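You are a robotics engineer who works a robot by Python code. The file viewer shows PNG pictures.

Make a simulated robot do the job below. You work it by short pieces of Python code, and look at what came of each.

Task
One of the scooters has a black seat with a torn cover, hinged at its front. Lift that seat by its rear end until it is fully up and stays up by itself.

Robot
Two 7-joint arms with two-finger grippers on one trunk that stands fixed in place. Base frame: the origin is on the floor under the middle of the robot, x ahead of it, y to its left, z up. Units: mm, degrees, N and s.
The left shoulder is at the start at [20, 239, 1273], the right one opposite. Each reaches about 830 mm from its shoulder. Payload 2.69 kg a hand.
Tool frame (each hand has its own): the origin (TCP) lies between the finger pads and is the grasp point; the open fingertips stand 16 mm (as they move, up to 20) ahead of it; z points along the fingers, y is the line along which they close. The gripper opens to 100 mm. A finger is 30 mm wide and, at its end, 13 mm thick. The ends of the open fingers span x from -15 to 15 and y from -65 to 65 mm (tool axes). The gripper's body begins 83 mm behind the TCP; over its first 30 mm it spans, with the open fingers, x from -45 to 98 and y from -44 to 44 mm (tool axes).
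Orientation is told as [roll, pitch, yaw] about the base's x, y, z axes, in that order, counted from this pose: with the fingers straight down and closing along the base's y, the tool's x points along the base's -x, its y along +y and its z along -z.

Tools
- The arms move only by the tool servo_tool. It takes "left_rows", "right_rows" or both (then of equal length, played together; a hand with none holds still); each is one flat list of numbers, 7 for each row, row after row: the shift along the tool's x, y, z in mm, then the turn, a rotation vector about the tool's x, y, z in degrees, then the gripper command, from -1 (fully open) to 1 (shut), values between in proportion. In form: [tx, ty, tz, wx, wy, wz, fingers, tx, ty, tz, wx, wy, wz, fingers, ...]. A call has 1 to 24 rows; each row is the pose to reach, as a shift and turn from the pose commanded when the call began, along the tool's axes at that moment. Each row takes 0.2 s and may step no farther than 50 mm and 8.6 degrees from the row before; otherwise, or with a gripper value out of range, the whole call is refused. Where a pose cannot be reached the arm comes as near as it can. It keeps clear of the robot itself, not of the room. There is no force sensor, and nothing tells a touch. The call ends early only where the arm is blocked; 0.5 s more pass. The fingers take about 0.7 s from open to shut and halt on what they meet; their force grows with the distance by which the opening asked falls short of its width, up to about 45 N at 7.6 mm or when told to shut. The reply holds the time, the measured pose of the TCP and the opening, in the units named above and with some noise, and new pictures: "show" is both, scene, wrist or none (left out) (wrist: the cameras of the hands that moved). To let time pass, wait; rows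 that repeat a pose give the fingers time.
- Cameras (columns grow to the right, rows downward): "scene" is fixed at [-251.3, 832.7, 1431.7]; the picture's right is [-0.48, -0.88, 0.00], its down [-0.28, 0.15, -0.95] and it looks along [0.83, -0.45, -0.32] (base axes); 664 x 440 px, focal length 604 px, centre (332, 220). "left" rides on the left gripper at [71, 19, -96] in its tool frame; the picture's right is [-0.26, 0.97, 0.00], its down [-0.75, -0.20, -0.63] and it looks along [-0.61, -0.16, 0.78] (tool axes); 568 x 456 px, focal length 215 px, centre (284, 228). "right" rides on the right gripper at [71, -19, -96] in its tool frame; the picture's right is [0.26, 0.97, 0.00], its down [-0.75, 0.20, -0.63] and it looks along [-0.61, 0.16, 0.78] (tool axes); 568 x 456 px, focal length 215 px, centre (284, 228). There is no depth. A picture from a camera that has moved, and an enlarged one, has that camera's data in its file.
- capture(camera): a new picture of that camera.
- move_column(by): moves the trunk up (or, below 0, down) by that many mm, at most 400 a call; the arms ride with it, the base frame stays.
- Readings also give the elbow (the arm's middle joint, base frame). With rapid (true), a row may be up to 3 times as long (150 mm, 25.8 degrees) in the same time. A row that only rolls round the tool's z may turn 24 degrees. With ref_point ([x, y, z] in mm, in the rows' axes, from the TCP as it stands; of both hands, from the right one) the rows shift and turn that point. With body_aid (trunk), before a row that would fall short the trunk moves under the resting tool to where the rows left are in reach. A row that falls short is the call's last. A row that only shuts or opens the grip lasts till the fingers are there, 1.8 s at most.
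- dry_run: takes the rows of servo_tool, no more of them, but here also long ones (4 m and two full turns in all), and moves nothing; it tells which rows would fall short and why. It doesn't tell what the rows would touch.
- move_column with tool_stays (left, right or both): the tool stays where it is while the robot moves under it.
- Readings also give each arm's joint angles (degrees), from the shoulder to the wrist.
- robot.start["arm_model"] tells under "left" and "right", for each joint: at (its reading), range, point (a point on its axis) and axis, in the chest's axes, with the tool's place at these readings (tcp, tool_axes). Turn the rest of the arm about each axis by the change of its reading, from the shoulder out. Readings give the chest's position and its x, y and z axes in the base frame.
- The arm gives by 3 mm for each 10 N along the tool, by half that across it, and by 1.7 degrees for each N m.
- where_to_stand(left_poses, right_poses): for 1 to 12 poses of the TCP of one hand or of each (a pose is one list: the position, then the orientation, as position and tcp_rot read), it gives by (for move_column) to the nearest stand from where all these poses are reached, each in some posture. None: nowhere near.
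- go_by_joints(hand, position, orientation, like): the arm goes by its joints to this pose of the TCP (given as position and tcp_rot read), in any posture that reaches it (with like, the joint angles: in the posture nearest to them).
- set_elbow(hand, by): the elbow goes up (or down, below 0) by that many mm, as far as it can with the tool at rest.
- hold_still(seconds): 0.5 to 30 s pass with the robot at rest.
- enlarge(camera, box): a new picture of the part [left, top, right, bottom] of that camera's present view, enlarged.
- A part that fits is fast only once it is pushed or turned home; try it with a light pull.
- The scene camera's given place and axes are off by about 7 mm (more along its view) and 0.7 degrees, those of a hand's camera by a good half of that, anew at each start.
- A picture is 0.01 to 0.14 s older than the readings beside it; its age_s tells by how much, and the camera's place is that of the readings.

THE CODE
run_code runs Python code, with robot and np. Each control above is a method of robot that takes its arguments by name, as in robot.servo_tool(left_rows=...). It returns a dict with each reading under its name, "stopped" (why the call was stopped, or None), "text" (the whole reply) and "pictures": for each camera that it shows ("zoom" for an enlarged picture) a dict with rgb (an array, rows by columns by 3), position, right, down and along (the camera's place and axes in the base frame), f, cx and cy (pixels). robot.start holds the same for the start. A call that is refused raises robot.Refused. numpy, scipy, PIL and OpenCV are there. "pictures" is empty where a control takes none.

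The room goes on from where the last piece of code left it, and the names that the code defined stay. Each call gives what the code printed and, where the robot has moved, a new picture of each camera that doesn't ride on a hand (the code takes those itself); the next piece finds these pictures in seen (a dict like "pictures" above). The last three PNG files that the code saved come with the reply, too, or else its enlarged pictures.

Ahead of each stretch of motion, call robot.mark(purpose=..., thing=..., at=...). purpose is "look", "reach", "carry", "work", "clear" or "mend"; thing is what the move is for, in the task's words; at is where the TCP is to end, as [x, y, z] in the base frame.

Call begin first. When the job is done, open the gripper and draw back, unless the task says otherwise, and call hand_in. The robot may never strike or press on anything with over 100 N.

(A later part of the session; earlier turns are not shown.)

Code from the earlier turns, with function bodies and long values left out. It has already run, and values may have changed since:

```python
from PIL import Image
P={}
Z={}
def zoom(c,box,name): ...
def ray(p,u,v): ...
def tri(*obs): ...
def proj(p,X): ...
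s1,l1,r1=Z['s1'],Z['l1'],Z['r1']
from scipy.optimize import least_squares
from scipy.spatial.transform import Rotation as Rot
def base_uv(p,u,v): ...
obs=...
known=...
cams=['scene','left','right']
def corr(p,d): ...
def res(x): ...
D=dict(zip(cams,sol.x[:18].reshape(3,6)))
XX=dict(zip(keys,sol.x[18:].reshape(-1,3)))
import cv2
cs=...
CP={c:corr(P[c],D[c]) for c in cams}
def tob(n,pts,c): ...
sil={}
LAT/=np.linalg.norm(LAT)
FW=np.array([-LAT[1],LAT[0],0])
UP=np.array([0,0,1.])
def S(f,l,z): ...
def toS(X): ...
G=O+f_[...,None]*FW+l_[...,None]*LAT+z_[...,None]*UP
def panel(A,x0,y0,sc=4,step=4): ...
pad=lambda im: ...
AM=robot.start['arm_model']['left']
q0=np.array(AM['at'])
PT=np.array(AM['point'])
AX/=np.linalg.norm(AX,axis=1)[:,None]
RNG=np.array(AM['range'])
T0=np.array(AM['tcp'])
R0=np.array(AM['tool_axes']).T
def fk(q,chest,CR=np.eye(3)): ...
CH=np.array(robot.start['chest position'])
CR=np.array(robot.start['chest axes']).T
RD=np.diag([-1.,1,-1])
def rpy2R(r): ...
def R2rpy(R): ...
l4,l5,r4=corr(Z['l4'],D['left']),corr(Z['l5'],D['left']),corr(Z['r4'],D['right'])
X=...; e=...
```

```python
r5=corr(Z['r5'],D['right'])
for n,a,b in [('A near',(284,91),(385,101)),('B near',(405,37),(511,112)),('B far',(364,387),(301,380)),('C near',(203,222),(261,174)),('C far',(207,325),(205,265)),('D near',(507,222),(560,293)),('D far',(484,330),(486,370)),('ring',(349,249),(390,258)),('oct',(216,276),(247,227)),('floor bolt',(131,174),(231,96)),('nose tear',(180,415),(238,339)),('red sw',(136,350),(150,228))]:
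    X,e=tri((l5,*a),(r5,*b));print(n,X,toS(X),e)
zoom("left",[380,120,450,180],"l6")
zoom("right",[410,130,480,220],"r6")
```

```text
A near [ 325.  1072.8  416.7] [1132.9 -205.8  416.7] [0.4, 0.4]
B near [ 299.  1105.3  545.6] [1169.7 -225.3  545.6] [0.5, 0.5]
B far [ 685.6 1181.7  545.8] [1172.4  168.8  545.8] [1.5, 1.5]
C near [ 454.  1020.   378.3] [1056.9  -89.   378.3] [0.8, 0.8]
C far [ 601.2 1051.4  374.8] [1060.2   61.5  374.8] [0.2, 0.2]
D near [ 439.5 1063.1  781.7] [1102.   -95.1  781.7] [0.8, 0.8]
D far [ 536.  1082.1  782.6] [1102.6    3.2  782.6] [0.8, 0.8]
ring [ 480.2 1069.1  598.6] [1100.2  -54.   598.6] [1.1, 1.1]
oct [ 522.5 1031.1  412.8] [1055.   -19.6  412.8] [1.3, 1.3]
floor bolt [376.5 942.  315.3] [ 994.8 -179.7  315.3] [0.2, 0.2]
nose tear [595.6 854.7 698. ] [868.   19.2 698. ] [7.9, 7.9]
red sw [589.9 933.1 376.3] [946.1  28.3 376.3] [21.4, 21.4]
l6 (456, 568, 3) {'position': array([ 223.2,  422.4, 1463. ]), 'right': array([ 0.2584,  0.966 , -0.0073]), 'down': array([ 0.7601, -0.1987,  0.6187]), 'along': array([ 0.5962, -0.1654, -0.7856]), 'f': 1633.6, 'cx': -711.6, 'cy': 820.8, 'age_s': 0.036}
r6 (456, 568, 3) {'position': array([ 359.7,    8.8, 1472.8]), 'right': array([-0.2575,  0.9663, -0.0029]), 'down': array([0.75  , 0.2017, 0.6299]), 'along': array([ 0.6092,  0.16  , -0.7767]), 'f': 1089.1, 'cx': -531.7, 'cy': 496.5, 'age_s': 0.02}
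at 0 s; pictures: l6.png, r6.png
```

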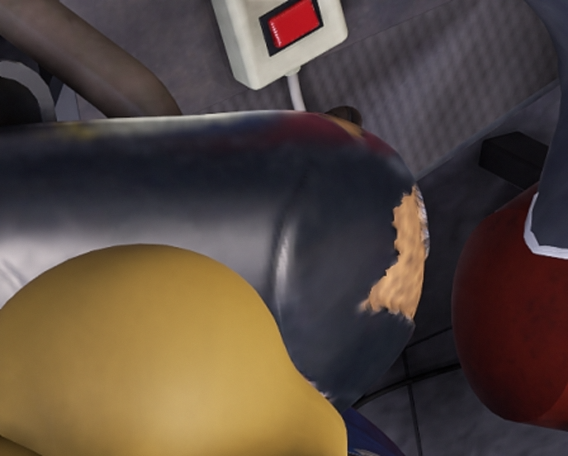

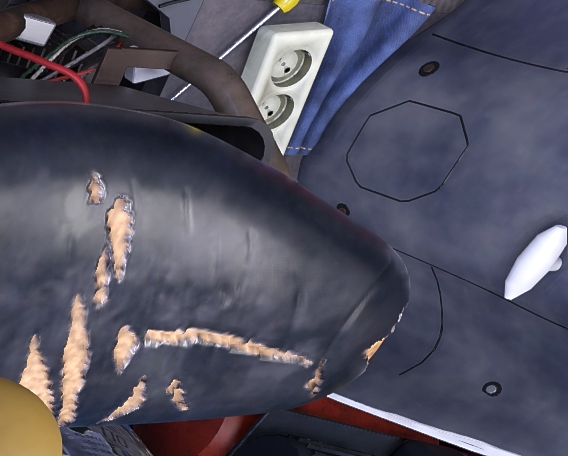

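```python
OFF=np.array(robot.start['left_position'])-fk(q0,CH,CR)[0]
TILT=Rot.from_rotvec([0,0.0172,0]).as_matrix()
def fkm(q,dz):
    p,R,pts=fk(q,CH+CR[:,2]*dz,CR)
    return TILT@p,TILT@R,pts@TILT.T
print(fkm(q0,0)[0])
mid=RNG.mean(1);half=(RNG[:,1]-RNG[:,0])/2
def ik(p,R,dz,qi,w=0.02):
    def r(q):
        pp,RR,_=fkm(q,dz)
        return np.r_[pp-p,np.degrees(Rot.from_matrix(RR@R.T).as_rotvec())*4,w*(q-qi),1.0*((q-mid)/half)**3]
    s=least_squares(r,np.clip(qi,RNG[:,0]+2.1,RNG[:,1]-2.1),bounds=(RNG[:,0]+2,RNG[:,1]-2))
    return s.x,np.linalg.norm(s.fun[:3]),np.linalg.norm(s.fun[3:6])/4
H=S(830,0,630)
def seatR(th): return Rot.from_rotvec(-LAT*np.radians(th)).as_matrix()
print(toS(H+seatR(90)@(S(190,0,745)-H)))
def graspR(yaw,sign=1,pitch=0):
    z=LAT*np.cos(np.radians(yaw))+FW*np.sin(np.radians(yaw)); y=-UP*sign; x=np.cross(y,z)
    R=np.c_[x,y,z]
    return R@Rot.from_rotvec([-sign*np.radians(pitch),0,0]).as_matrix()
for sign in [1,-1]:
  for yaw in [0,-15,15]:
    for dz in [-100,-200]:
        q=np.array([30,30,0,80,0,0,0.]);out=[]
        for th in [0,20,40,60,70,80,85,90]:
            p=H+seatR(th)@(S(190,-55,745)-H);R=seatR(th)@graspR(yaw,sign)
            q,e,a=ik(p,R,dz,q);out.append((th,round(e),round(a)))
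            if th in(0,80): out.append(q.round().tolist())
        print(sign,yaw,dz,out)
```

```text
[ 291.76030484  403.77557    1367.87202083]
[ 945.   -0. 1270.]
1 0 -100 [(0, 0, 0), [60.0, 2.0, 39.0, 41.0, -12.0, 71.0, 62.0], (20, 0, 0), (40, 0, 0), (60, 0, 0), (70, 0, 0), (80, 0, 0), [105.0, 76.0, 101.0, 33.0, 138.0, 37.0, -72.0], (85, 21, 4), (90, 52, 9)]
1 0 -200 [(0, 0, 0), [71.0, 18.0, 56.0, 72.0, -20.0, 78.0, 44.0], (20, 0, 0), (40, 0, 0), (60, 0, 0), (70, 0, 0), (80, 10, 2), [123.0, 61.0, 109.0, 11.0, 115.0, 48.0, -69.0], (85, 38, 6), (90, 68, 11)]
1 -15 -100 [(0, 0, 0), [62.0, 9.0, 37.0, 47.0, -30.0, 67.0, 71.0], (20, 0, 0), (40, 0, 0), (60, 0, 0), (70, 0, 0), (80, 0, 0), [110.0, 74.0, 72.0, 28.0, 20.0, -39.0, 69.0], (85, 22, 4), (90, 52, 8)]
1 -15 -200 [(0, 0, 0), [71.0, 25.0, 56.0, 75.0, -36.0, 66.0, 50.0], (20, 0, 0), (40, 0, 0), (60, 0, 0), (70, 0, 0), (80, 8, 1), [126.0, 61.0, 35.0, 11.0, 35.0, -45.0, 82.0], (85, 35, 6), (90, 64, 10)]
1 15 -100 [(0, 0, 0), [51.0, -12.0, 28.0, 12.0, 15.0, 66.0, 55.0], (20, 0, 0), (40, 0, 0), (60, 0, 0), (70, 0, 0), (80, 0, 0), [118.0, 68.0, 92.0, 23.0, 116.0, 49.0, -57.0], (85, 28, 5), (90, 59, 10)]
1 15 -200 [(0, 0, 0), [71.0, 8.0, 53.0, 62.0, -3.0, 88.0, 43.0], (20, 0, 0), (40, 0, 0), (60, 0, 0), (70, 0, 0), (80, 20, 4), [129.0, 58.0, 102.0, 11.0, 97.0, 54.0, -54.0], (85, 49, 9), (90, 78, 13)]
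-1 0 -100 [(0, 0, 0), [65.0, -11.0, -2.0, 41.0, 23.0, 70.0, -102.0], (20, 0, 0), (40, 0, 0), (60, 0, 0), (70, 0, 0), (80, 0, 0), [135.0, 51.0, -42.0, 33.0, -80.0, 52.0, 71.0], (85, 21, 4), (90, 52, 9)]
-1 0 -200 [(0, 0, 0), [87.0, -16.0, -4.0, 72.0, 28.0, 76.0, -94.0], (20, 0, 0), (40, 0, 0), (60, 0, 0), (70, 0, 0), (80, 10, 2), [132.0, 52.0, -50.0, 11.0, -85.0, 51.0, 97.0], (85, 38, 6), (90, 68, 11)]
-1 -15 -100 [(0, 0, 0), [67.0, -10.0, -11.0, 47.0, 9.0, 70.0, -87.0], (20, 0, 0), (40, 0, 0), (60, 0, 0), (70, 0, 0), (80, 0, 0), [124.0, 54.0, -38.0, 29.0, -57.0, 60.0, 59.0], (85, 22, 4), (90, 51, 8)]
-1 -15 -200 [(0, 0, 0), [88.0, -14.0, -10.0, 75.0, 10.0, 77.0, -83.0], (20, 0, 0), (40, 0, 0), (60, 0, 0), (70, 0, 0), (80, 7, 1), [125.0, 54.0, -45.0, 11.0, -62.0, 52.0, 79.0], (85, 35, 6), (90, 64, 10)]
-1 15 -100 [(0, 1, 0), [52.0, -13.0, 16.0, 13.0, 26.0, 65.0, -124.0], (20, 0, 0), (40, 0, 0), (60, 0, 0), (70, 10, 5), (80, 30, 15), [168.0, 72.0, 9.0, 63.0, 87.0, 14.0, -170.0], (85, 48, 20), (90, 68, 25)]
-1 15 -200 [(0, 0, 0), [84.0, -15.0, 6.0, 62.0, 41.0, 78.0, -110.0], (20, 0, 0), (40, 0, 0), (60, 0, 0), (70, 17, 9), (80, 43, 19), [168.0, 66.0, 18.0, 59.0, 89.0, 23.0, -170.0], (85, 61, 23), (90, 82, 28)]
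at 0 s; pictures: none, as the robot has not moved
```

```python
from scipy.spatial.transform import Slerp
def rows_from(p0,R0_,poses):
    out=[]
    for p,R,g in poses:
        out+=list(R0_.T@(np.array(p)-p0))+list(np.degrees(Rot.from_matrix(R0_.T@R).as_rotvec()))+[g]
    return [round(float(x),3) for x in out]
def steps(p0,R0_,poses):
    ps=[(p0,R0_,0)]+poses
    return [(round(float(np.linalg.norm(np.array(b[0])-a[0])),1),round(float(np.degrees(Rot.from_matrix(a[1].T@b[1]).magnitude())),1)) for a,b in zip(ps,ps[1:])]
def ease(n,a=0.2):
    t=(np.arange(n)+.5)/n;v=np.minimum(1,np.minimum(t,1-t)/a+0.15);return np.cumsum(v)/v.sum()
def line(p0,Ra,p1,Rb,n,g=-1,via=None):
    sl=Slerp([0,1],Rot.from_matrix([Ra,Rb]));out=[]
    for s in np.clip(ease(n),0,1):
        p=p0+(p1-p0)*s if via is None else (1-s)**2*p0+2*s*(1-s)*via+s*s*p1
        out.append((p,sl(s).as_matrix(),g))
    return out
pc=np.array(robot.start['left_position']);Rc=rpy2R(robot.start['left_tcp_rot'])
PRE=S(195,-190,750);RG=graspR(0)
print(PRE,R2rpy(RG))
path=line(pc,Rc,PRE+[0,0,120],RG,20)
print(steps(pc,Rc,path))
r=robot.dry_run(left_rows=rows_from(pc,Rc,path));print(r['text'])
poses=[list(H+seatR(th)@(S(190,-55,745)-H))+list(R2rpy(seatR(th)@RG)) for th in [0,20,40,60,75,80]]
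r=robot.where_to_stand(left_poses=[[float(x) for x in p] for p in poses]);print(r['text'])
```

```text
[515.97611176 154.41516111 750.        ] [-90.           0.         100.78161674]
[(9.6, 2.0), (18.3, 3.9), (27.0, 5.7), (34.9, 7.4), (34.9, 7.4), (34.9, 7.4), (34.9, 7.4), (34.9, 7.4), (34.9, 7.4), (34.9, 7.4), (34.9, 7.4), (34.9, 7.4), (34.9, 7.4), (34.9, 7.4), (34.9, 7.4), (34.9, 7.4), (34.9, 7.4), (27.0, 5.7), (18.3, 3.9), (9.6, 2.0)]
every row is in reach
by: None
at 0 s; pictures: scene
```

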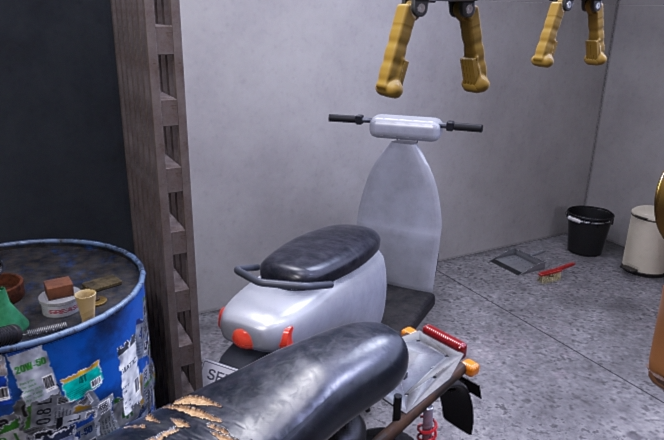

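```python
def wts(ths,g=S(190,-55,745),Rg=RG,Hh=H):
    poses=[[float(x) for x in list(Hh+seatR(th)@(g-Hh))+list(R2rpy(seatR(th)@Rg))] for th in ths]
    return robot.where_to_stand(left_poses=poses)['text']
for ths in [[0],[20],[40],[60],[70],[75],[80],[83],[0,20,40,60],[0,40,70],[0,40,75],[40,60,80]]:
    print(ths,wts(ths))
```

```text
[0] by: -300.0
[20] by: -100.0
[40] by: 0.0
[60] by: 0.0
[70] by: 0.0
[75] by: 0.0
[80] by: None
[83] by: None
[0, 20, 40, 60] by: -300.0
[0, 40, 70] by: -200.0
[0, 40, 75] by: None
[40, 60, 80] by: None
at 0 s; pictures: scene
```

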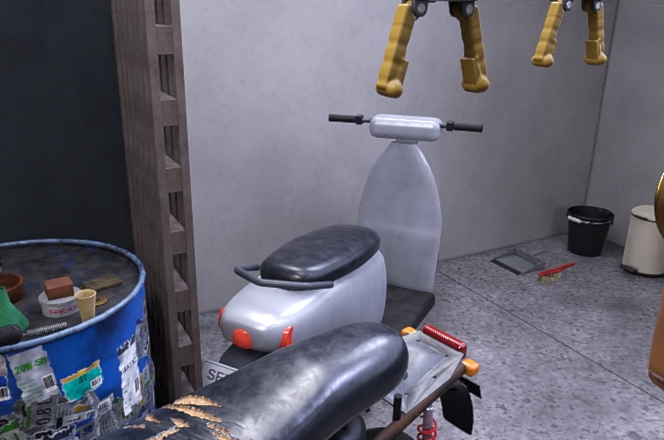

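```python
def arcposes(ths,g,Rg,Hh=H,grip=-1): return [(Hh+seatR(th)@(g-Hh),seatR(th)@Rg,grip) for th in ths]
for pitch in [0,20,-20]:
    Rg=graspR(0,1,pitch); print(pitch,Rg[:,2].round(2))
    path=[(PRE+[0,0,200],RG,-1)]+arcposes([20,40,60,70,74,76,78,80,82,84,86,88,90],S(180,-55,745),Rg)
    r=robot.dry_run(left_rows=rows_from(pc,Rc,path));print(r['text'])
print(r.keys())
```

```text
0 [0.98 0.19 0.  ]
left hand would fall short: row 1, 2, 9, 10, 11, 12, 13, 14 (row 1: joint 5 at its end (1 is at the shoulder); short by 171.0 mm and 41.0 degrees; no clear posture reaches the last pose from here; with body_aid the robot looks for a place from which the rows are in reach)
20 [ 0.92  0.18 -0.34]
left hand would fall short: row 1, 2, 3, 7, 8, 9, 10, 11, 12, 13, 14 (row 1: joint 5 at its end (1 is at the shoulder); short by 171.0 mm and 41.0 degrees; no clear posture reaches the last pose from here; with body_aid the robot looks for a place from which the rows are in reach)
-20 [0.92 0.18 0.34]
left hand would fall short: row 1, 2, 5, 13, 14 (row 1: joint 5 at its end (1 is at the shoulder); short by 171.0 mm and 41.0 degrees; no clear posture reaches the last pose from here; with body_aid the robot looks for a place from which the rows are in reach)
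dict_keys(['stopped', 'text', 'left hand would fall short', 'pictures'])
at 0 s; pictures: scene
```

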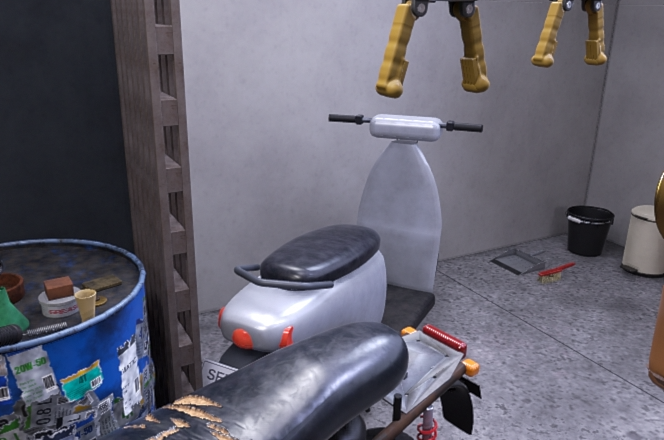

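```python
def ik_sw(p,R,dz,qi,j3):
    def r(q):
        pp,RR,_=fkm(q,dz)
        return np.r_[pp-p,np.degrees(Rot.from_matrix(RR@R.T).as_rotvec())*4,0.01*(q-qi),0.2*(q[2]-j3)]
    s=least_squares(r,np.clip(qi,RNG[:,0]+2.1,RNG[:,1]-2.1),bounds=(RNG[:,0]+2,RNG[:,1]-2))
    return s.x,np.linalg.norm(s.fun[:3]),np.linalg.norm(s.fun[3:6])/4
DZ=-200
for j3 in [-20,0,20,40,60,80]:
    q,e,a=ik_sw(PRE,RG,DZ,np.array([60,10,j3,80,-20,80,50.]),j3)
    print(j3,q.round(),round(e,1),round(a,1),'elbow',fkm(q,DZ)[2][3].round())
    tr=[fkm(q0+(q-q0)*s,DZ)[0] for s in np.linspace(0,1,9)]
    print('   ',[t.round().astype(int).tolist() for t in tr])
```

```text
-20 [ 92. -21.   3. 100.  32.  99.  93.] 0.2 0.0 elbow [ 336.  123. 1048.]
    [[285, 404, 1168], [379, 430, 1115], [469, 433, 1057], [544, 412, 993], [597, 369, 926], [619, 314, 862], [611, 254, 809], [575, 199, 771], [516, 155, 750]]
0 [ 92. -21.   3. 100.  32.  99.  93.] 0.0 0.0 elbow [ 336.  123. 1048.]
    [[285, 404, 1168], [379, 430, 1115], [469, 433, 1057], [544, 412, 993], [597, 369, 926], [619, 314, 862], [611, 254, 809], [575, 199, 771], [516, 154, 750]]
20 [ 88.  -2.  20. 100.  11. 107.  73.] 0.0 0.0 elbow [ 355.  218. 1028.]
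    [[285, 404, 1168], [381, 432, 1101], [471, 432, 1026], [545, 400, 945], [592, 345, 869], [609, 278, 807], [599, 216, 768], [566, 173, 750], [516, 154, 750]]
40 [ 78.  15.  40. 100. -12. 107.  50.] 0.0 0.0 elbow [338. 307. 979.]
    [[285, 404, 1168], [380, 431, 1081], [467, 420, 982], [532, 370, 880], [567, 291, 793], [576, 208, 740], [568, 147, 724], [550, 128, 733], [516, 154, 750]]
60 [ 64.  26.  60. 100. -30. 100.  33.] 0.0 0.0 elbow [298. 358. 926.]
    [[285, 404, 1168], [379, 423, 1062], [458, 397, 939], [506, 323, 817], [522, 219, 729], [524, 121, 692], [527, 66, 701], [531, 80, 729], [516, 154, 750]]
80 [ 50.  31.  80. 100. -43.  92.  21.] 0.0 0.0 elbow [251. 380. 876.]
    [[285, 404, 1168], [379, 413, 1045], [445, 368, 900], [470, 268, 765], [464, 139, 683], [461, 28, 670], [483, -15, 702], [515, 33, 737], [516, 154, 750]]
at 0 s; pictures: none, as the robot has not moved
```

```python
DZ=-170
PRE=S(175,-180,750)
qp,e,a=ik_sw(PRE,RG,DZ,np.array([60,10,30,80,-20,80,50.]),30);print(qp.round(),e,a)
tr=[toS(fkm(q0+(qp-q0)*s,0)[0]).tolist() for s in np.linspace(0,1,9)];print(tr)
UPP=PRE-CR[:,2]*DZ
robot.mark(purpose="reach",thing="rear end of the torn black seat",at=[float(x) for x in PRE])
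r=robot.go_by_joints(hand="left",position=[float(x) for x in UPP],orientation=[float(x) for x in R2rpy(RG)],like=[float(x) for x in qp])
print(r['text'])
def snap(c,name,sc=2):
    p=robot.capture(camera=c)['pictures'][c];Z[name]=p
    im=Image.fromarray(p['rgb']); im.resize((im.width*sc,im.height*sc),Image.LANCZOS).save(name+".png");return p
snap('left','la')
```

```text
[ 79.   4.  30.  90.   0. 104.  61.] 0.000993859337477858 0.0002808073104582569
[[481.9, -363.6, 1367.9], [489.8, -258.5, 1294.9], [464.1, -165.5, 1208.7], [405.8, -99.1, 1115.0], [326.9, -68.2, 1028.6], [247.1, -69.9, 964.7], [186.9, -93.5, 929.7], [161.3, -128.8, 918.6], [173.9, -174.3, 919.9]]
clock: 5.0
left_position: [533.0, 135.1, 919.8]
left_tcp_rot: [-89.7, 0.0, 100.8]
left_opening: 100.0
left_joint angles: [80.0, 1.6, 27.4, 91.0, 3.5, 104.6, 64.3]
left_elbow: [330.7, 237.0, 1193.8]
right_position: [429.5, 27.8, 1376.6]
right_tcp_rot: [-0.2, 0.1, -0.1]
right_opening: 100.3
right_joint angles: [155.5, -11.7, 38.0, 61.5, -7.0, -91.6, 38.9]
right_elbow: [172.6, -154.0, 1549.1]
trunk travel left (down, up): [-500.0, 190.0]
chest position: [21.9, -0.1, 1273.6]
chest axes: [[0.9999, -0.0001, -0.0173], [0.0001, 1.0, 0.0], [0.0173, 0.0, 0.9999]]
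at 5 s; pictures: scene, la.png
```

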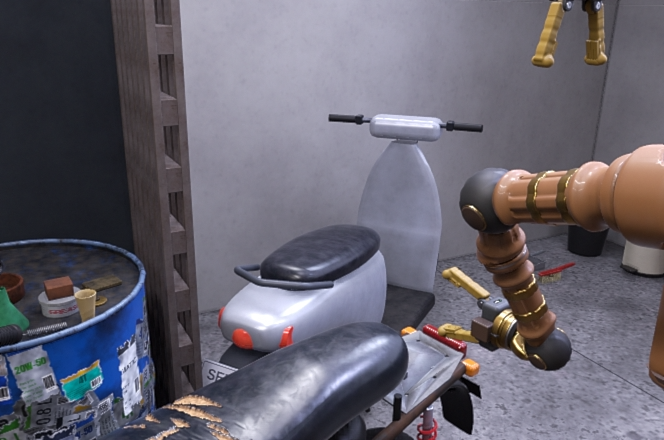

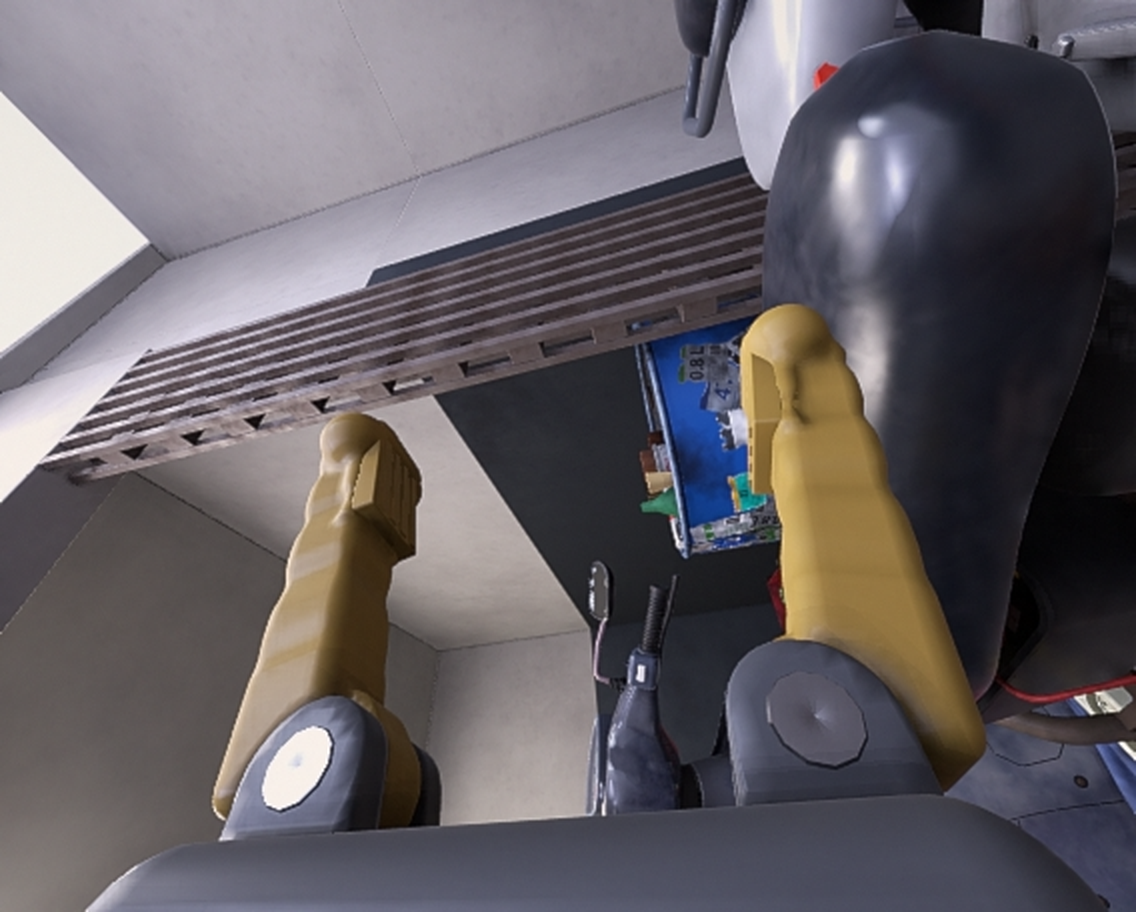

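```python
la=Z['la'];print({k:v for k,v in la.items() if k!='rgb'})
for n,o in [('white btn',[(l4,392,160),(r4,423,191),(la,641/2,673/2)]),('grip end',[(l4,218,250),(r4,213,222),(la,657/2,587/2)]),('stalk',[(l4,432,315),(r4,394,323),(la,603/2,620/2)]),('C near',[(l5,203,222),(r5,261,174),(la,1081/2,781/2)])]:
    X,e=tri(*o);print(n,toS(X),e)
for k in ['h1','h4','h3','post']: print(k,proj(la,XX[k])*2)
zoom("left",[440,0,568,110],"la1")
zoom("left",[280,270,380,410],"la2")
zoom("scene",[400,230,600,400],"sa1")
```

```text
{'position': array([451.1,  50.1, 901.5]), 'right': array([-0.0543,  0.2528, -0.966 ]), 'down': array([-0.7577,  0.6196,  0.2048]), 'along': array([0.6503, 0.7431, 0.1579]), 'f': 215.0, 'cx': 284.0, 'cy': 228.0, 'age_s': 0.052}
white btn [921.1  89.1 979.1] [2.0, 2.9, 1.7]
grip end [834.8 205.9 917.5] [3.8, 2.9, 0.9]
stalk [ 921.2  204.5 1044.3] [3.9, 6.2, 2.9]
C near [1070.1  -82.5  357.3] [2.6, 4.5, 2.3]
h1 [1293.79942887   24.91815871]
h4 [1107.69133589 -482.1759501 ]
h3 [ 1588.44613933 -1005.23555041]
post [1156.04489785  251.23931455]
la1 (456, 568, 3) {'position': array([451.1,  50.1, 901.5]), 'right': array([-0.0543,  0.2528, -0.966 ]), 'down': array([-0.7577,  0.6196,  0.2048]), 'along': array([0.6503, 0.7431, 0.1579]), 'f': 891.1, 'cx': -609.3, 'cy': 945.2, 'age_s': 0.052}
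la2 (456, 568, 3) {'position': array([451.1,  50.1, 901.5]), 'right': array([-0.0543,  0.2528, -0.966 ]), 'down': array([-0.7577,  0.6196,  0.2048]), 'along': array([0.6503, 0.7431, 0.1579]), 'f': 700.1, 'cx': 134.2, 'cy': -136.8, 'age_s': 0.052}
sa1 (440, 664, 3) {'position': array([-251.3,  832.7, 1431.7]), 'right': array([-0.4759, -0.8795,  0.    ]), 'down': array([-0.2844,  0.1539, -0.9463]), 'along': array([ 0.8323, -0.4503, -0.3233]), 'f': 1564.4, 'cx': -102.8, 'cy': -25.9, 'age_s': 0.084}
at 5 s; pictures: la1.png, la2.png, sa1.png
```

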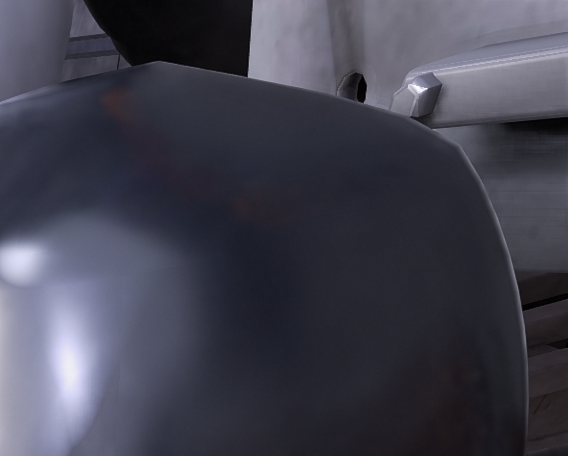

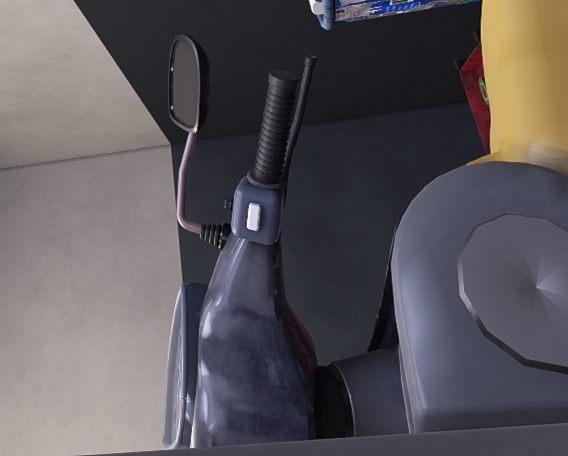

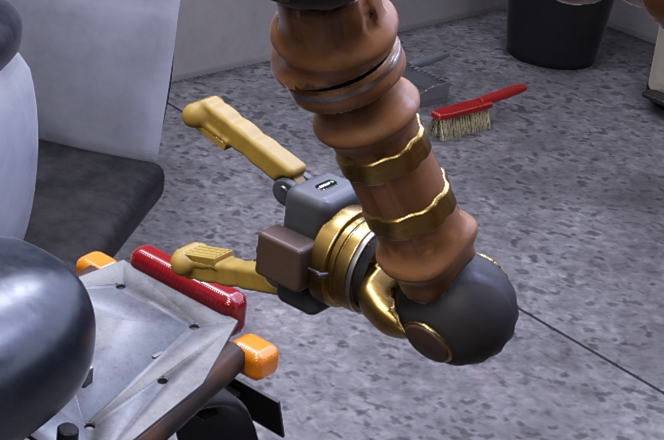

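```python
r=robot.move_column(by=-170);print(r['text'])
lb=snap('left','lb');print({k:v for k,v in lb.items() if k!='rgb'})
zoom("left",[250,0,568,255],"lb1")
zoom("left",[330,240,500,400],"lb2")
```

```text
clock: 7.8
left_position: [532.4, 137.3, 750.4]
left_tcp_rot: [-89.7, 0.0, 100.8]
left_opening: 100.0
left_joint angles: [80.1, 1.9, 27.6, 90.7, 3.2, 104.1, 64.0]
left_elbow: [331.2, 234.1, 1024.2]
right_position: [431.7, 27.3, 1206.4]
right_tcp_rot: [-0.2, 0.1, -0.1]
right_opening: 100.3
right_joint angles: [154.9, -11.9, 37.9, 60.5, -7.2, -92.0, 38.7]
right_elbow: [173.6, -152.7, 1373.7]
trunk travel left (down, up): [-330.0, 360.0]
chest position: [18.9, 0.6, 1103.1]
chest axes: [[0.9998, -0.0001, -0.0173], [0.0001, 1.0, -0.0001], [0.0173, 0.0001, 0.9998]]
{'position': array([451.6,  50.5, 731.2]), 'right': array([-0.0526,  0.2528, -0.9661]), 'down': array([-0.7582,  0.6195,  0.2034]), 'along': array([0.65  , 0.7431, 0.1591]), 'f': 215.0, 'cx': 284.0, 'cy': 228.0, 'age_s': 0.031}
lb1 (456, 568, 3) {'position': array([451.6,  50.5, 731.2]), 'right': array([-0.0526,  0.2528, -0.9661]), 'down': array([-0.7582,  0.6195,  0.2034]), 'along': array([0.65  , 0.7431, 0.1591]), 'f': 383.9, 'cx': 60.7, 'cy': 407.2, 'age_s': 0.031}
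lb2 (456, 568, 3) {'position': array([451.6,  50.5, 731.2]), 'right': array([-0.0526,  0.2528, -0.9661]), 'down': array([-0.7582,  0.6195,  0.2034]), 'along': array([0.65  , 0.7431, 0.1591]), 'f': 612.6, 'cx': -89.4, 'cy': -34.2, 'age_s': 0.031}
at 8 s; pictures: scene, lb.png, lb1.png, lb2.png
```

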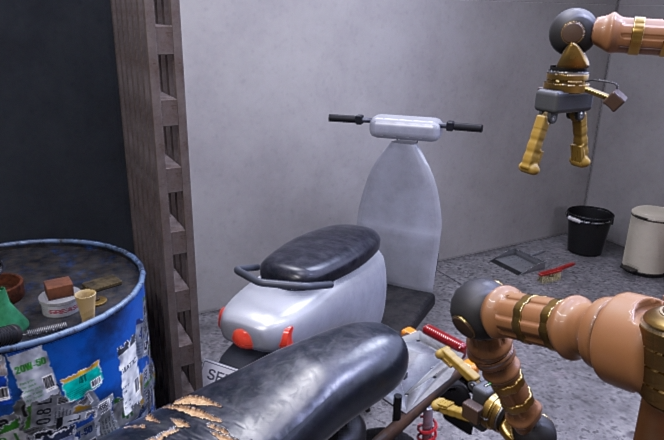

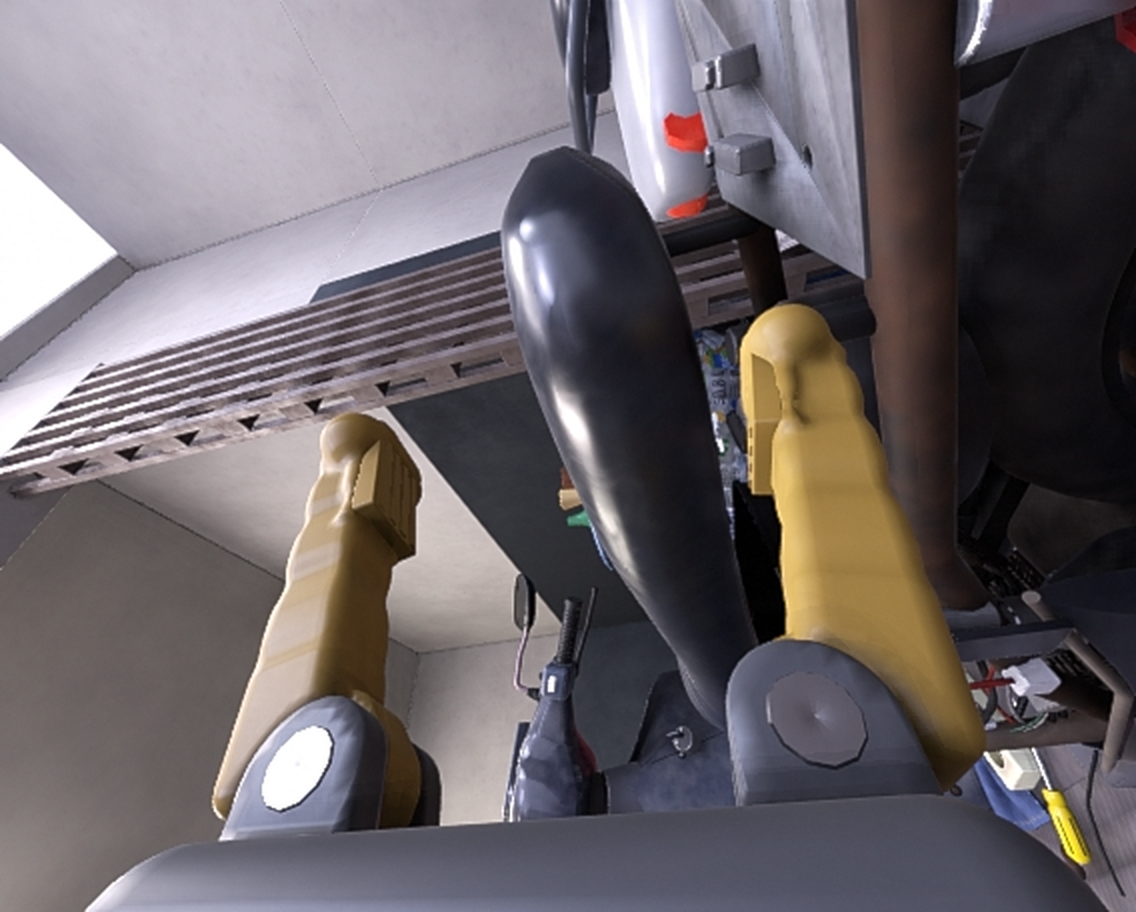

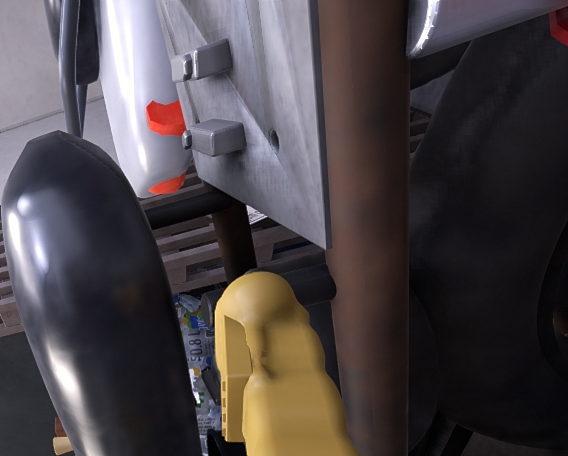

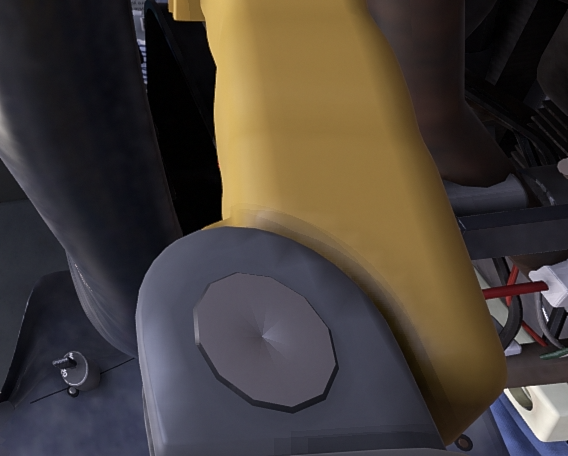

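```python
lb1,lb2,la1,la2=Z['lb1'],Z['lb2'],Z['la1'],Z['la2']
def Rt_of(p,c):
    ax={'left':np.array([[-0.26,0.97,0],[-0.75,-0.2,-0.63],[-0.61,-0.16,0.78]]),'right':np.array([[0.26,0.97,0],[-0.75,0.2,-0.63],[-0.61,0.16,0.78]])}[c]
    return np.c_[p['right'],p['down'],p['along']]
def corrC(p,d):
    C=np.c_[p['right'],p['down'],p['along']]
    C2=C@Rot.from_rotvec(np.radians(d[3:])).as_matrix()
    q=dict(p);q['position']=p['position']+C@d[:3];q['right'],q['down'],q['along']=C2.T
    return q
L4,L5,R4,R5=Z['l4'],Z['l5'],Z['r4'],Z['r5']
obs.pop('plateA',None)
obs['h1'].append(('left',lb1,273,139))
obs['wbtn']=[('left',L4,392,160),('right',R4,423,191),('left',la2,253,216),('left',lb,552/2,684/2)]
obs['Dfar']=[('left',L5,484,330),('right',R5,486,370),('left',lb2,73,392)]
obs['Cnear']=[('left',L5,203,222),('right',R5,261,174),('left',la,1081/2,781/2)]
obs['pcorner']=[('left',l1,215,204),('right',r1,323,139),('scene',s1,379,362),('left',lb1,327,249)]
obs['sdtip'].append(('left',lb,1079/2,864/2))
obs['latch']=[('right',r1,245,224),('left',lb1,186,66)]
obs['Bnear']=[('left',L5,405,37),('right',R5,511,112)]
obs['Bfar']=[('left',L5,364,387),('right',R5,301,380)]
sa1=Z['sa1']
keys=list(obs)
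X0=np.array([tri(*[(p,u,v) for c,p,u,v in obs[k]])[0] for k in keys])
pa=np.array([533.0,135.1,919.8])
known2=known+[(pa+[0,0,57.5]+LAT*5,sa1,197,113),(pa+[0,0,-57.5]+LAT*5,sa1,186,260)]
def res(x):
    D=dict(zip(cams,x[:18].reshape(3,6)));X=x[18:].reshape(-1,3);r=[]
    for k,Xi in zip(keys,X):
        for c,p,u,v in obs[k]:
            q=corrC(p,D[c]); r+=list((proj(q,Xi)-[u,v])/p['f']/0.003)
    for Xk,p,u,v in known2:
        q=corrC(p,D['scene']); r+=list((proj(q,Xk)-[u,v])/p['f']/0.004)
    r+=list(D['scene']/[5,5,8,.5,.5,.5])+list(D['left']/[2.5,2.5,4,.3,.3,.3])+list(D['right']/[2.5,2.5,4,.3,.3,.3])
    return np.array(r)
sol=least_squares(res,np.r_[np.zeros(18),X0.ravel()],loss='soft_l1')
D2=dict(zip(cams,sol.x[:18].reshape(3,6)))
print({k:v.round(2) for k,v in D2.items()},sol.cost)
XX=dict(zip(keys,sol.x[18:].reshape(-1,3)))
for k in keys: print(k,toS(XX[k]),tri(*[(corrC(p,D2[c]),u,v) for c,p,u,v in obs[k]])[1])
views=[(corrC(P[c],D2[c]),sil[c]) for c in cams]
views.append((corrC(lb,D2['left']),np.array([(563,147),(532,159),(510,195),(501,225),(504,275),(518,340),(545,410),(580,500),(610,565),(650,620),(678,660),(685,690),(700,712),(725,727),(790,760),(790,700),(757,643),(745,600),(730,520),(712,420),(695,340),(678,280),(655,222),(628,182),(605,162),(585,152)])/2))
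views.append((corrC(la,D2['left']),np.array([(935,30),(893,40),(858,52),(820,85),(790,125),(772,170),(763,240),(764,305),(780,500),(800,750),(900,780),(975,705),(995,680),(1005,630),(1020,545),(1040,470),(1075,380),(1103,300),(1116,215),(1114,160),(1103,110),(1085,72),(1040,52),(990,38)])/2))
f_,l_,z_=np.meshgrid(np.arange(50,950,4.),np.arange(-200,201,4.),np.arange(560,900,4.),indexing='ij')
def carve(G):
    inside=np.ones(G.shape[:-1],bool)
    for p,s in views:
        m=np.zeros((4000,4000),np.uint8)
        cv2.fillPoly(m,[(np.array(s)*4+400).astype(np.int32)],1)
        d=G-p['position'];zz=np.maximum(d@p['along'],1e-3)
        u=((p['cx']+p['f']*(d@p['right'])/zz)*4+400).clip(0,3999).astype(int);v=((p['cy']+p['f']*(d@p['down'])/zz)*4+400).clip(0,3999).astype(int)
        inside&=m[v,u]>0
    return inside
inside=carve(G);sym=inside&inside[:,::-1,:]
a=panel(inside.any(1)*1+sym.any(1),50,560);b=panel(inside.any(2)*1+sym.any(2),50,-200)
c1=np.hstack([panel(inside[i]*1+sym[i],-200,560) for i in [25,30]]);c2=np.hstack([panel(inside[i]*1+sym[i],-200,560) for i in [35,45]])
Image.fromarray(np.vstack([pad(a),pad(b),pad(c1),pad(c2)])).save('hull.png')
```

```text
{'scene': array([ 0.95, -4.17, -5.55, -0.19,  0.72, -0.96]), 'left': array([-1.17,  0.05,  0.72, -0.19, -0.04,  0.06]), 'right': array([ 1.38,  1.06, -0.43, -0.04,  0.08,  0.2 ])} 8.555916528195024
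nind [-28.3 -98.7 665.3] [0.3, 0.5, 0.8]
post [205.5 -91.4 682.1] [0.9, 0.4, 1.0]
h1 [145.3 -61.8 643. ] [0.6, 1.0, 0.3, 0.7]
h2 [ 66.4 -71.7 660.6] [0.8, 0.8, 0.1]
h3 [ -3.2 -46.3 675.4] [0.9, 0.9, 0.8]
h4 [ -3.4  43.8 674.9] [0.7, 0.5, 0.8]
t1 [549.6  30.8 741.9] [0.8, 1.2, 0.5]
t2 [570.6  -4.2 740.1] [0.9, 0.6, 0.4]
t3 [584.7 -15.7 736.7] [1.6, 0.6, 1.3]
t4 [551.6 -83.2 732.7] [0.9, 0.9]
bolt [ 424.9 -121.7  577.7] [0.5, 0.5]
conn [ 516.4 -130.4  481.7] [0.3, 0.3]
sdtip [ 952.7 -182.8  319.3] [1.0, 0.4, 1.3]
label [1110.2  -86.1  561.2] [0.1, 0.1]
estop [  20.6 -524.5  206. ] [0.6, 0.6]
plateB [259.8 332.7 520.4] [1.2, 1.2]
plateC [339.9 515.4 523.2] [0.6, 0.6]
rail [-44.  425.1 674.2] [1.3, 1.2, 2.3]
wbtn [916.1  85.8 979.7] [1.1, 0.1, 0.8, 0.3]
Dfar [1110.     8.   771.4] [0.1, 0.4, 0.3]
Cnear [1063.5  -85.2  362.6] [0.8, 0.4, 1.1]
pcorner [185.9 -99.  633. ] [1.0, 0.7, 0.0, 1.2]
latch [110.9 -17.5 668.4] [0.1, 0.1]
Bnear [1179.3 -223.5  530.4] [0.1, 0.1]
Bfar [1179.5  174.9  532. ] [0.4, 0.4]
at 8 s; pictures: hull.png
```

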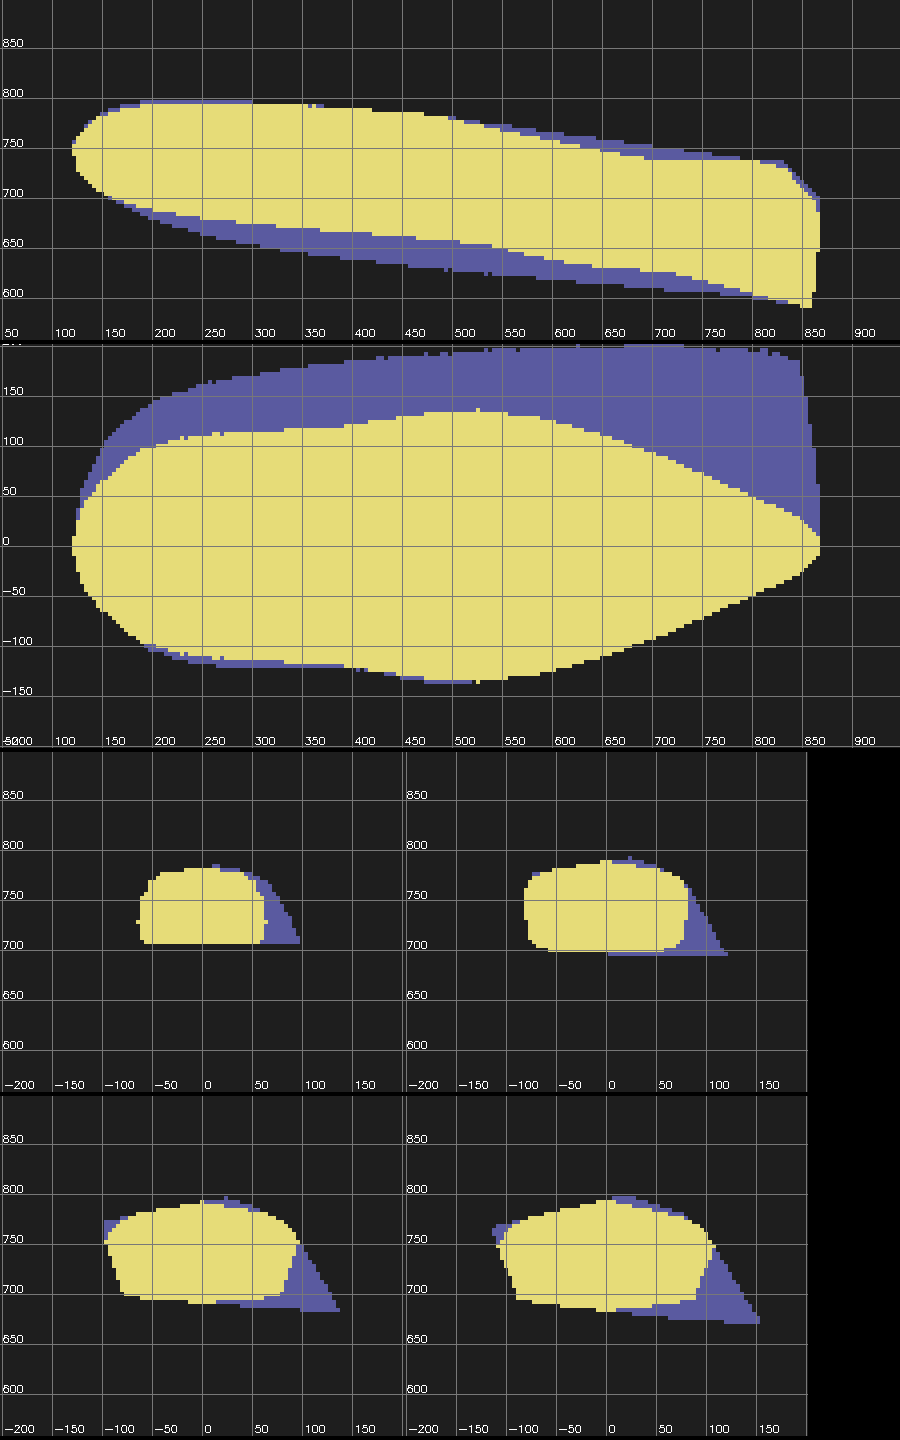

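```python
def cz(n,c): return corrC(Z[n],D2[c])
def bright(n,g=0.5):
    im=(Z[n]['rgb']/255.)**g*255; Image.fromarray(im.astype(np.uint8)).resize((1136,912),Image.BICUBIC).save(n+'.png')
zoom("left",[330,220,420,340],"lb3");bright('lb3',0.45)
bright('l2',0.55);bright('r2',0.55)
print(toS(tri((cz('r1','right'),277,211),(cz('lb1','left'),215,135))[0]))
print(tri((cz('r6','right'),262,122),(cz('l2','left'),222,103)),toS(tri((cz('r6','right'),262,122),(cz('l2','left'),222,103))[0]))
```

```text
lb3 (456, 568, 3) {'position': array([451.6,  50.5, 731.2]), 'right': array([-0.0526,  0.2528, -0.9661]), 'down': array([-0.7582,  0.6195,  0.2034]), 'along': array([0.65  , 0.7431, 0.1591]), 'f': 816.8, 'cx': -61.8, 'cy': 30.4, 'age_s': 0.031}
[142.6 -29.8 658.5]
(array([509.9, 709. , 610.3]), [7.2, 7.2]) [740.9 -92.2 610.3]
at 8 s; pictures: lb3.png, l2.png, r2.png
```

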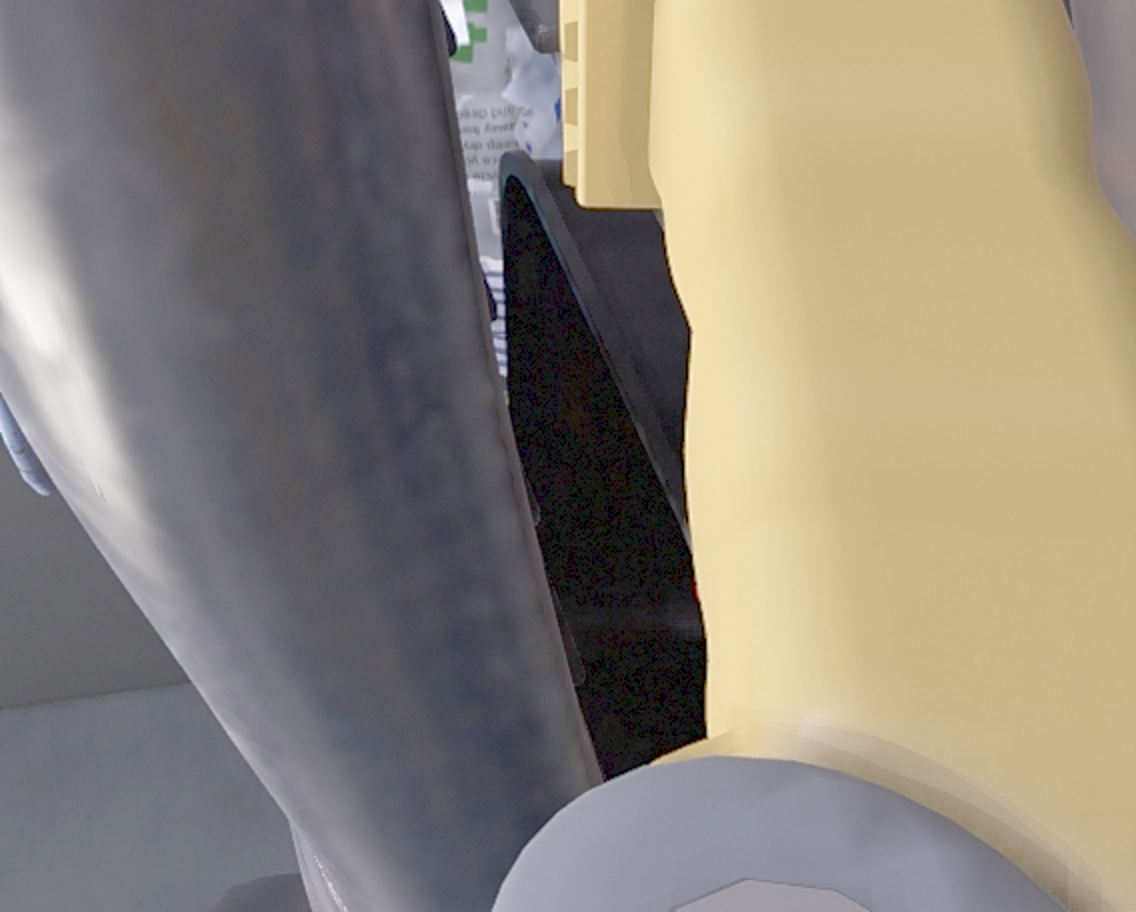

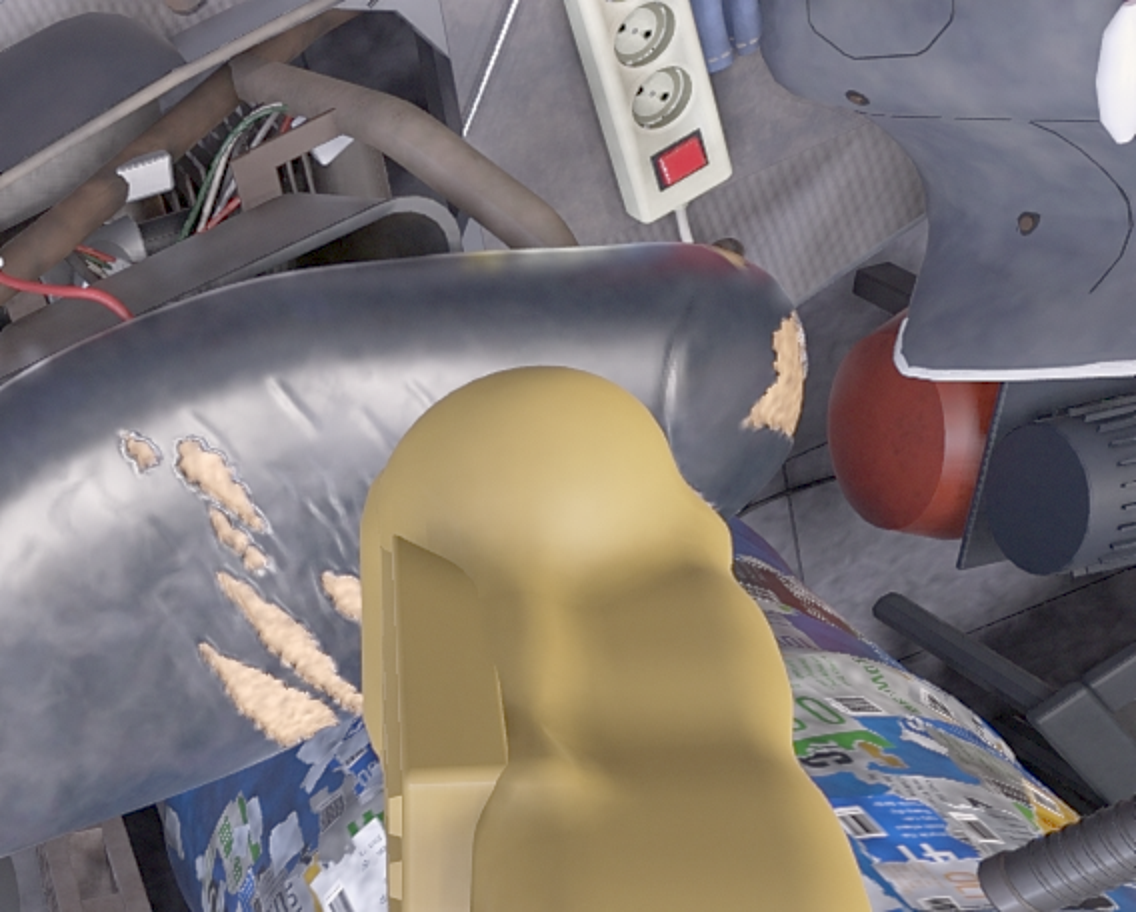

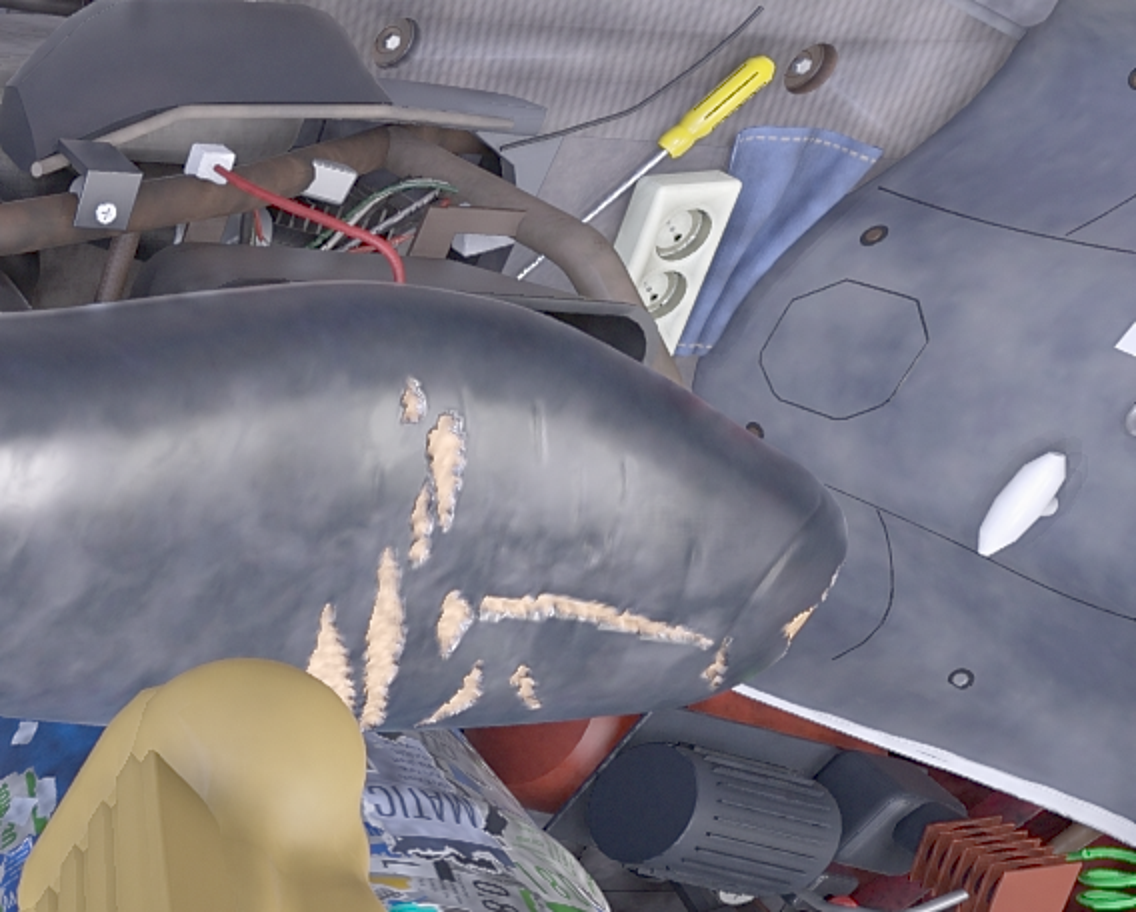

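```python
zs=np.arange(660,820,1.)
for f in [135,145,155,165,175,185]:
    row=[]
    for l in [-90,-80,-70,-60,-50,-40,-25]:
        m=carve(np.array([S(f,l,z) for z in zs]))
        row.append((l,int(zs[m].min()),int(zs[m].max())) if m.any() else (l,None))
    print(f,row)
pc=np.array(r['left_position']);Rc=rpy2R(r['left_tcp_rot'])
GP=S(162,-42,742);H=S(795,0,630)
path=line(pc,Rc,GP,RG,8,via=S(162,-150,742))
arc=arcposes(np.arange(5,85,5),GP,RG,H)
print(robot.dry_run(left_rows=rows_from(pc,Rc,path+arc))['text'])
print([toS(p[0]).tolist() for p in path])
```

```text
135 [(-90, None), (-80, None), (-70, None), (-60, None), (-50, None), (-40, 722, 751), (-25, 716, 765)]
145 [(-90, None), (-80, None), (-70, None), (-60, None), (-50, 709, 760), (-40, 709, 769), (-25, 709, 777)]
155 [(-90, None), (-80, None), (-70, None), (-60, 706, 765), (-50, 704, 776), (-40, 704, 778), (-25, 704, 780)]
165 [(-90, None), (-80, None), (-70, 707, 769), (-60, 702, 777), (-50, 701, 779), (-40, 701, 781), (-25, 700, 783)]
175 [(-90, None), (-80, 716, 775), (-70, 700, 777), (-60, 699, 779), (-50, 699, 781), (-40, 698, 782), (-25, 697, 785)]
185 [(-90, 736, 774), (-80, 706, 776), (-70, 698, 778), (-60, 697, 780), (-50, 696, 782), (-40, 695, 784), (-25, 694, 786)]
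every row is in reach
[[173.4, -173.1, 749.3], [170.2, -162.0, 747.2], [167.4, -147.6, 745.5], [165.3, -129.8, 744.1], [163.7, -108.6, 743.1], [162.6, -84.0, 742.4], [162.1, -56.1, 742.0], [162.0, -42.0, 742.0]]
at 8 s; pictures: scene
```

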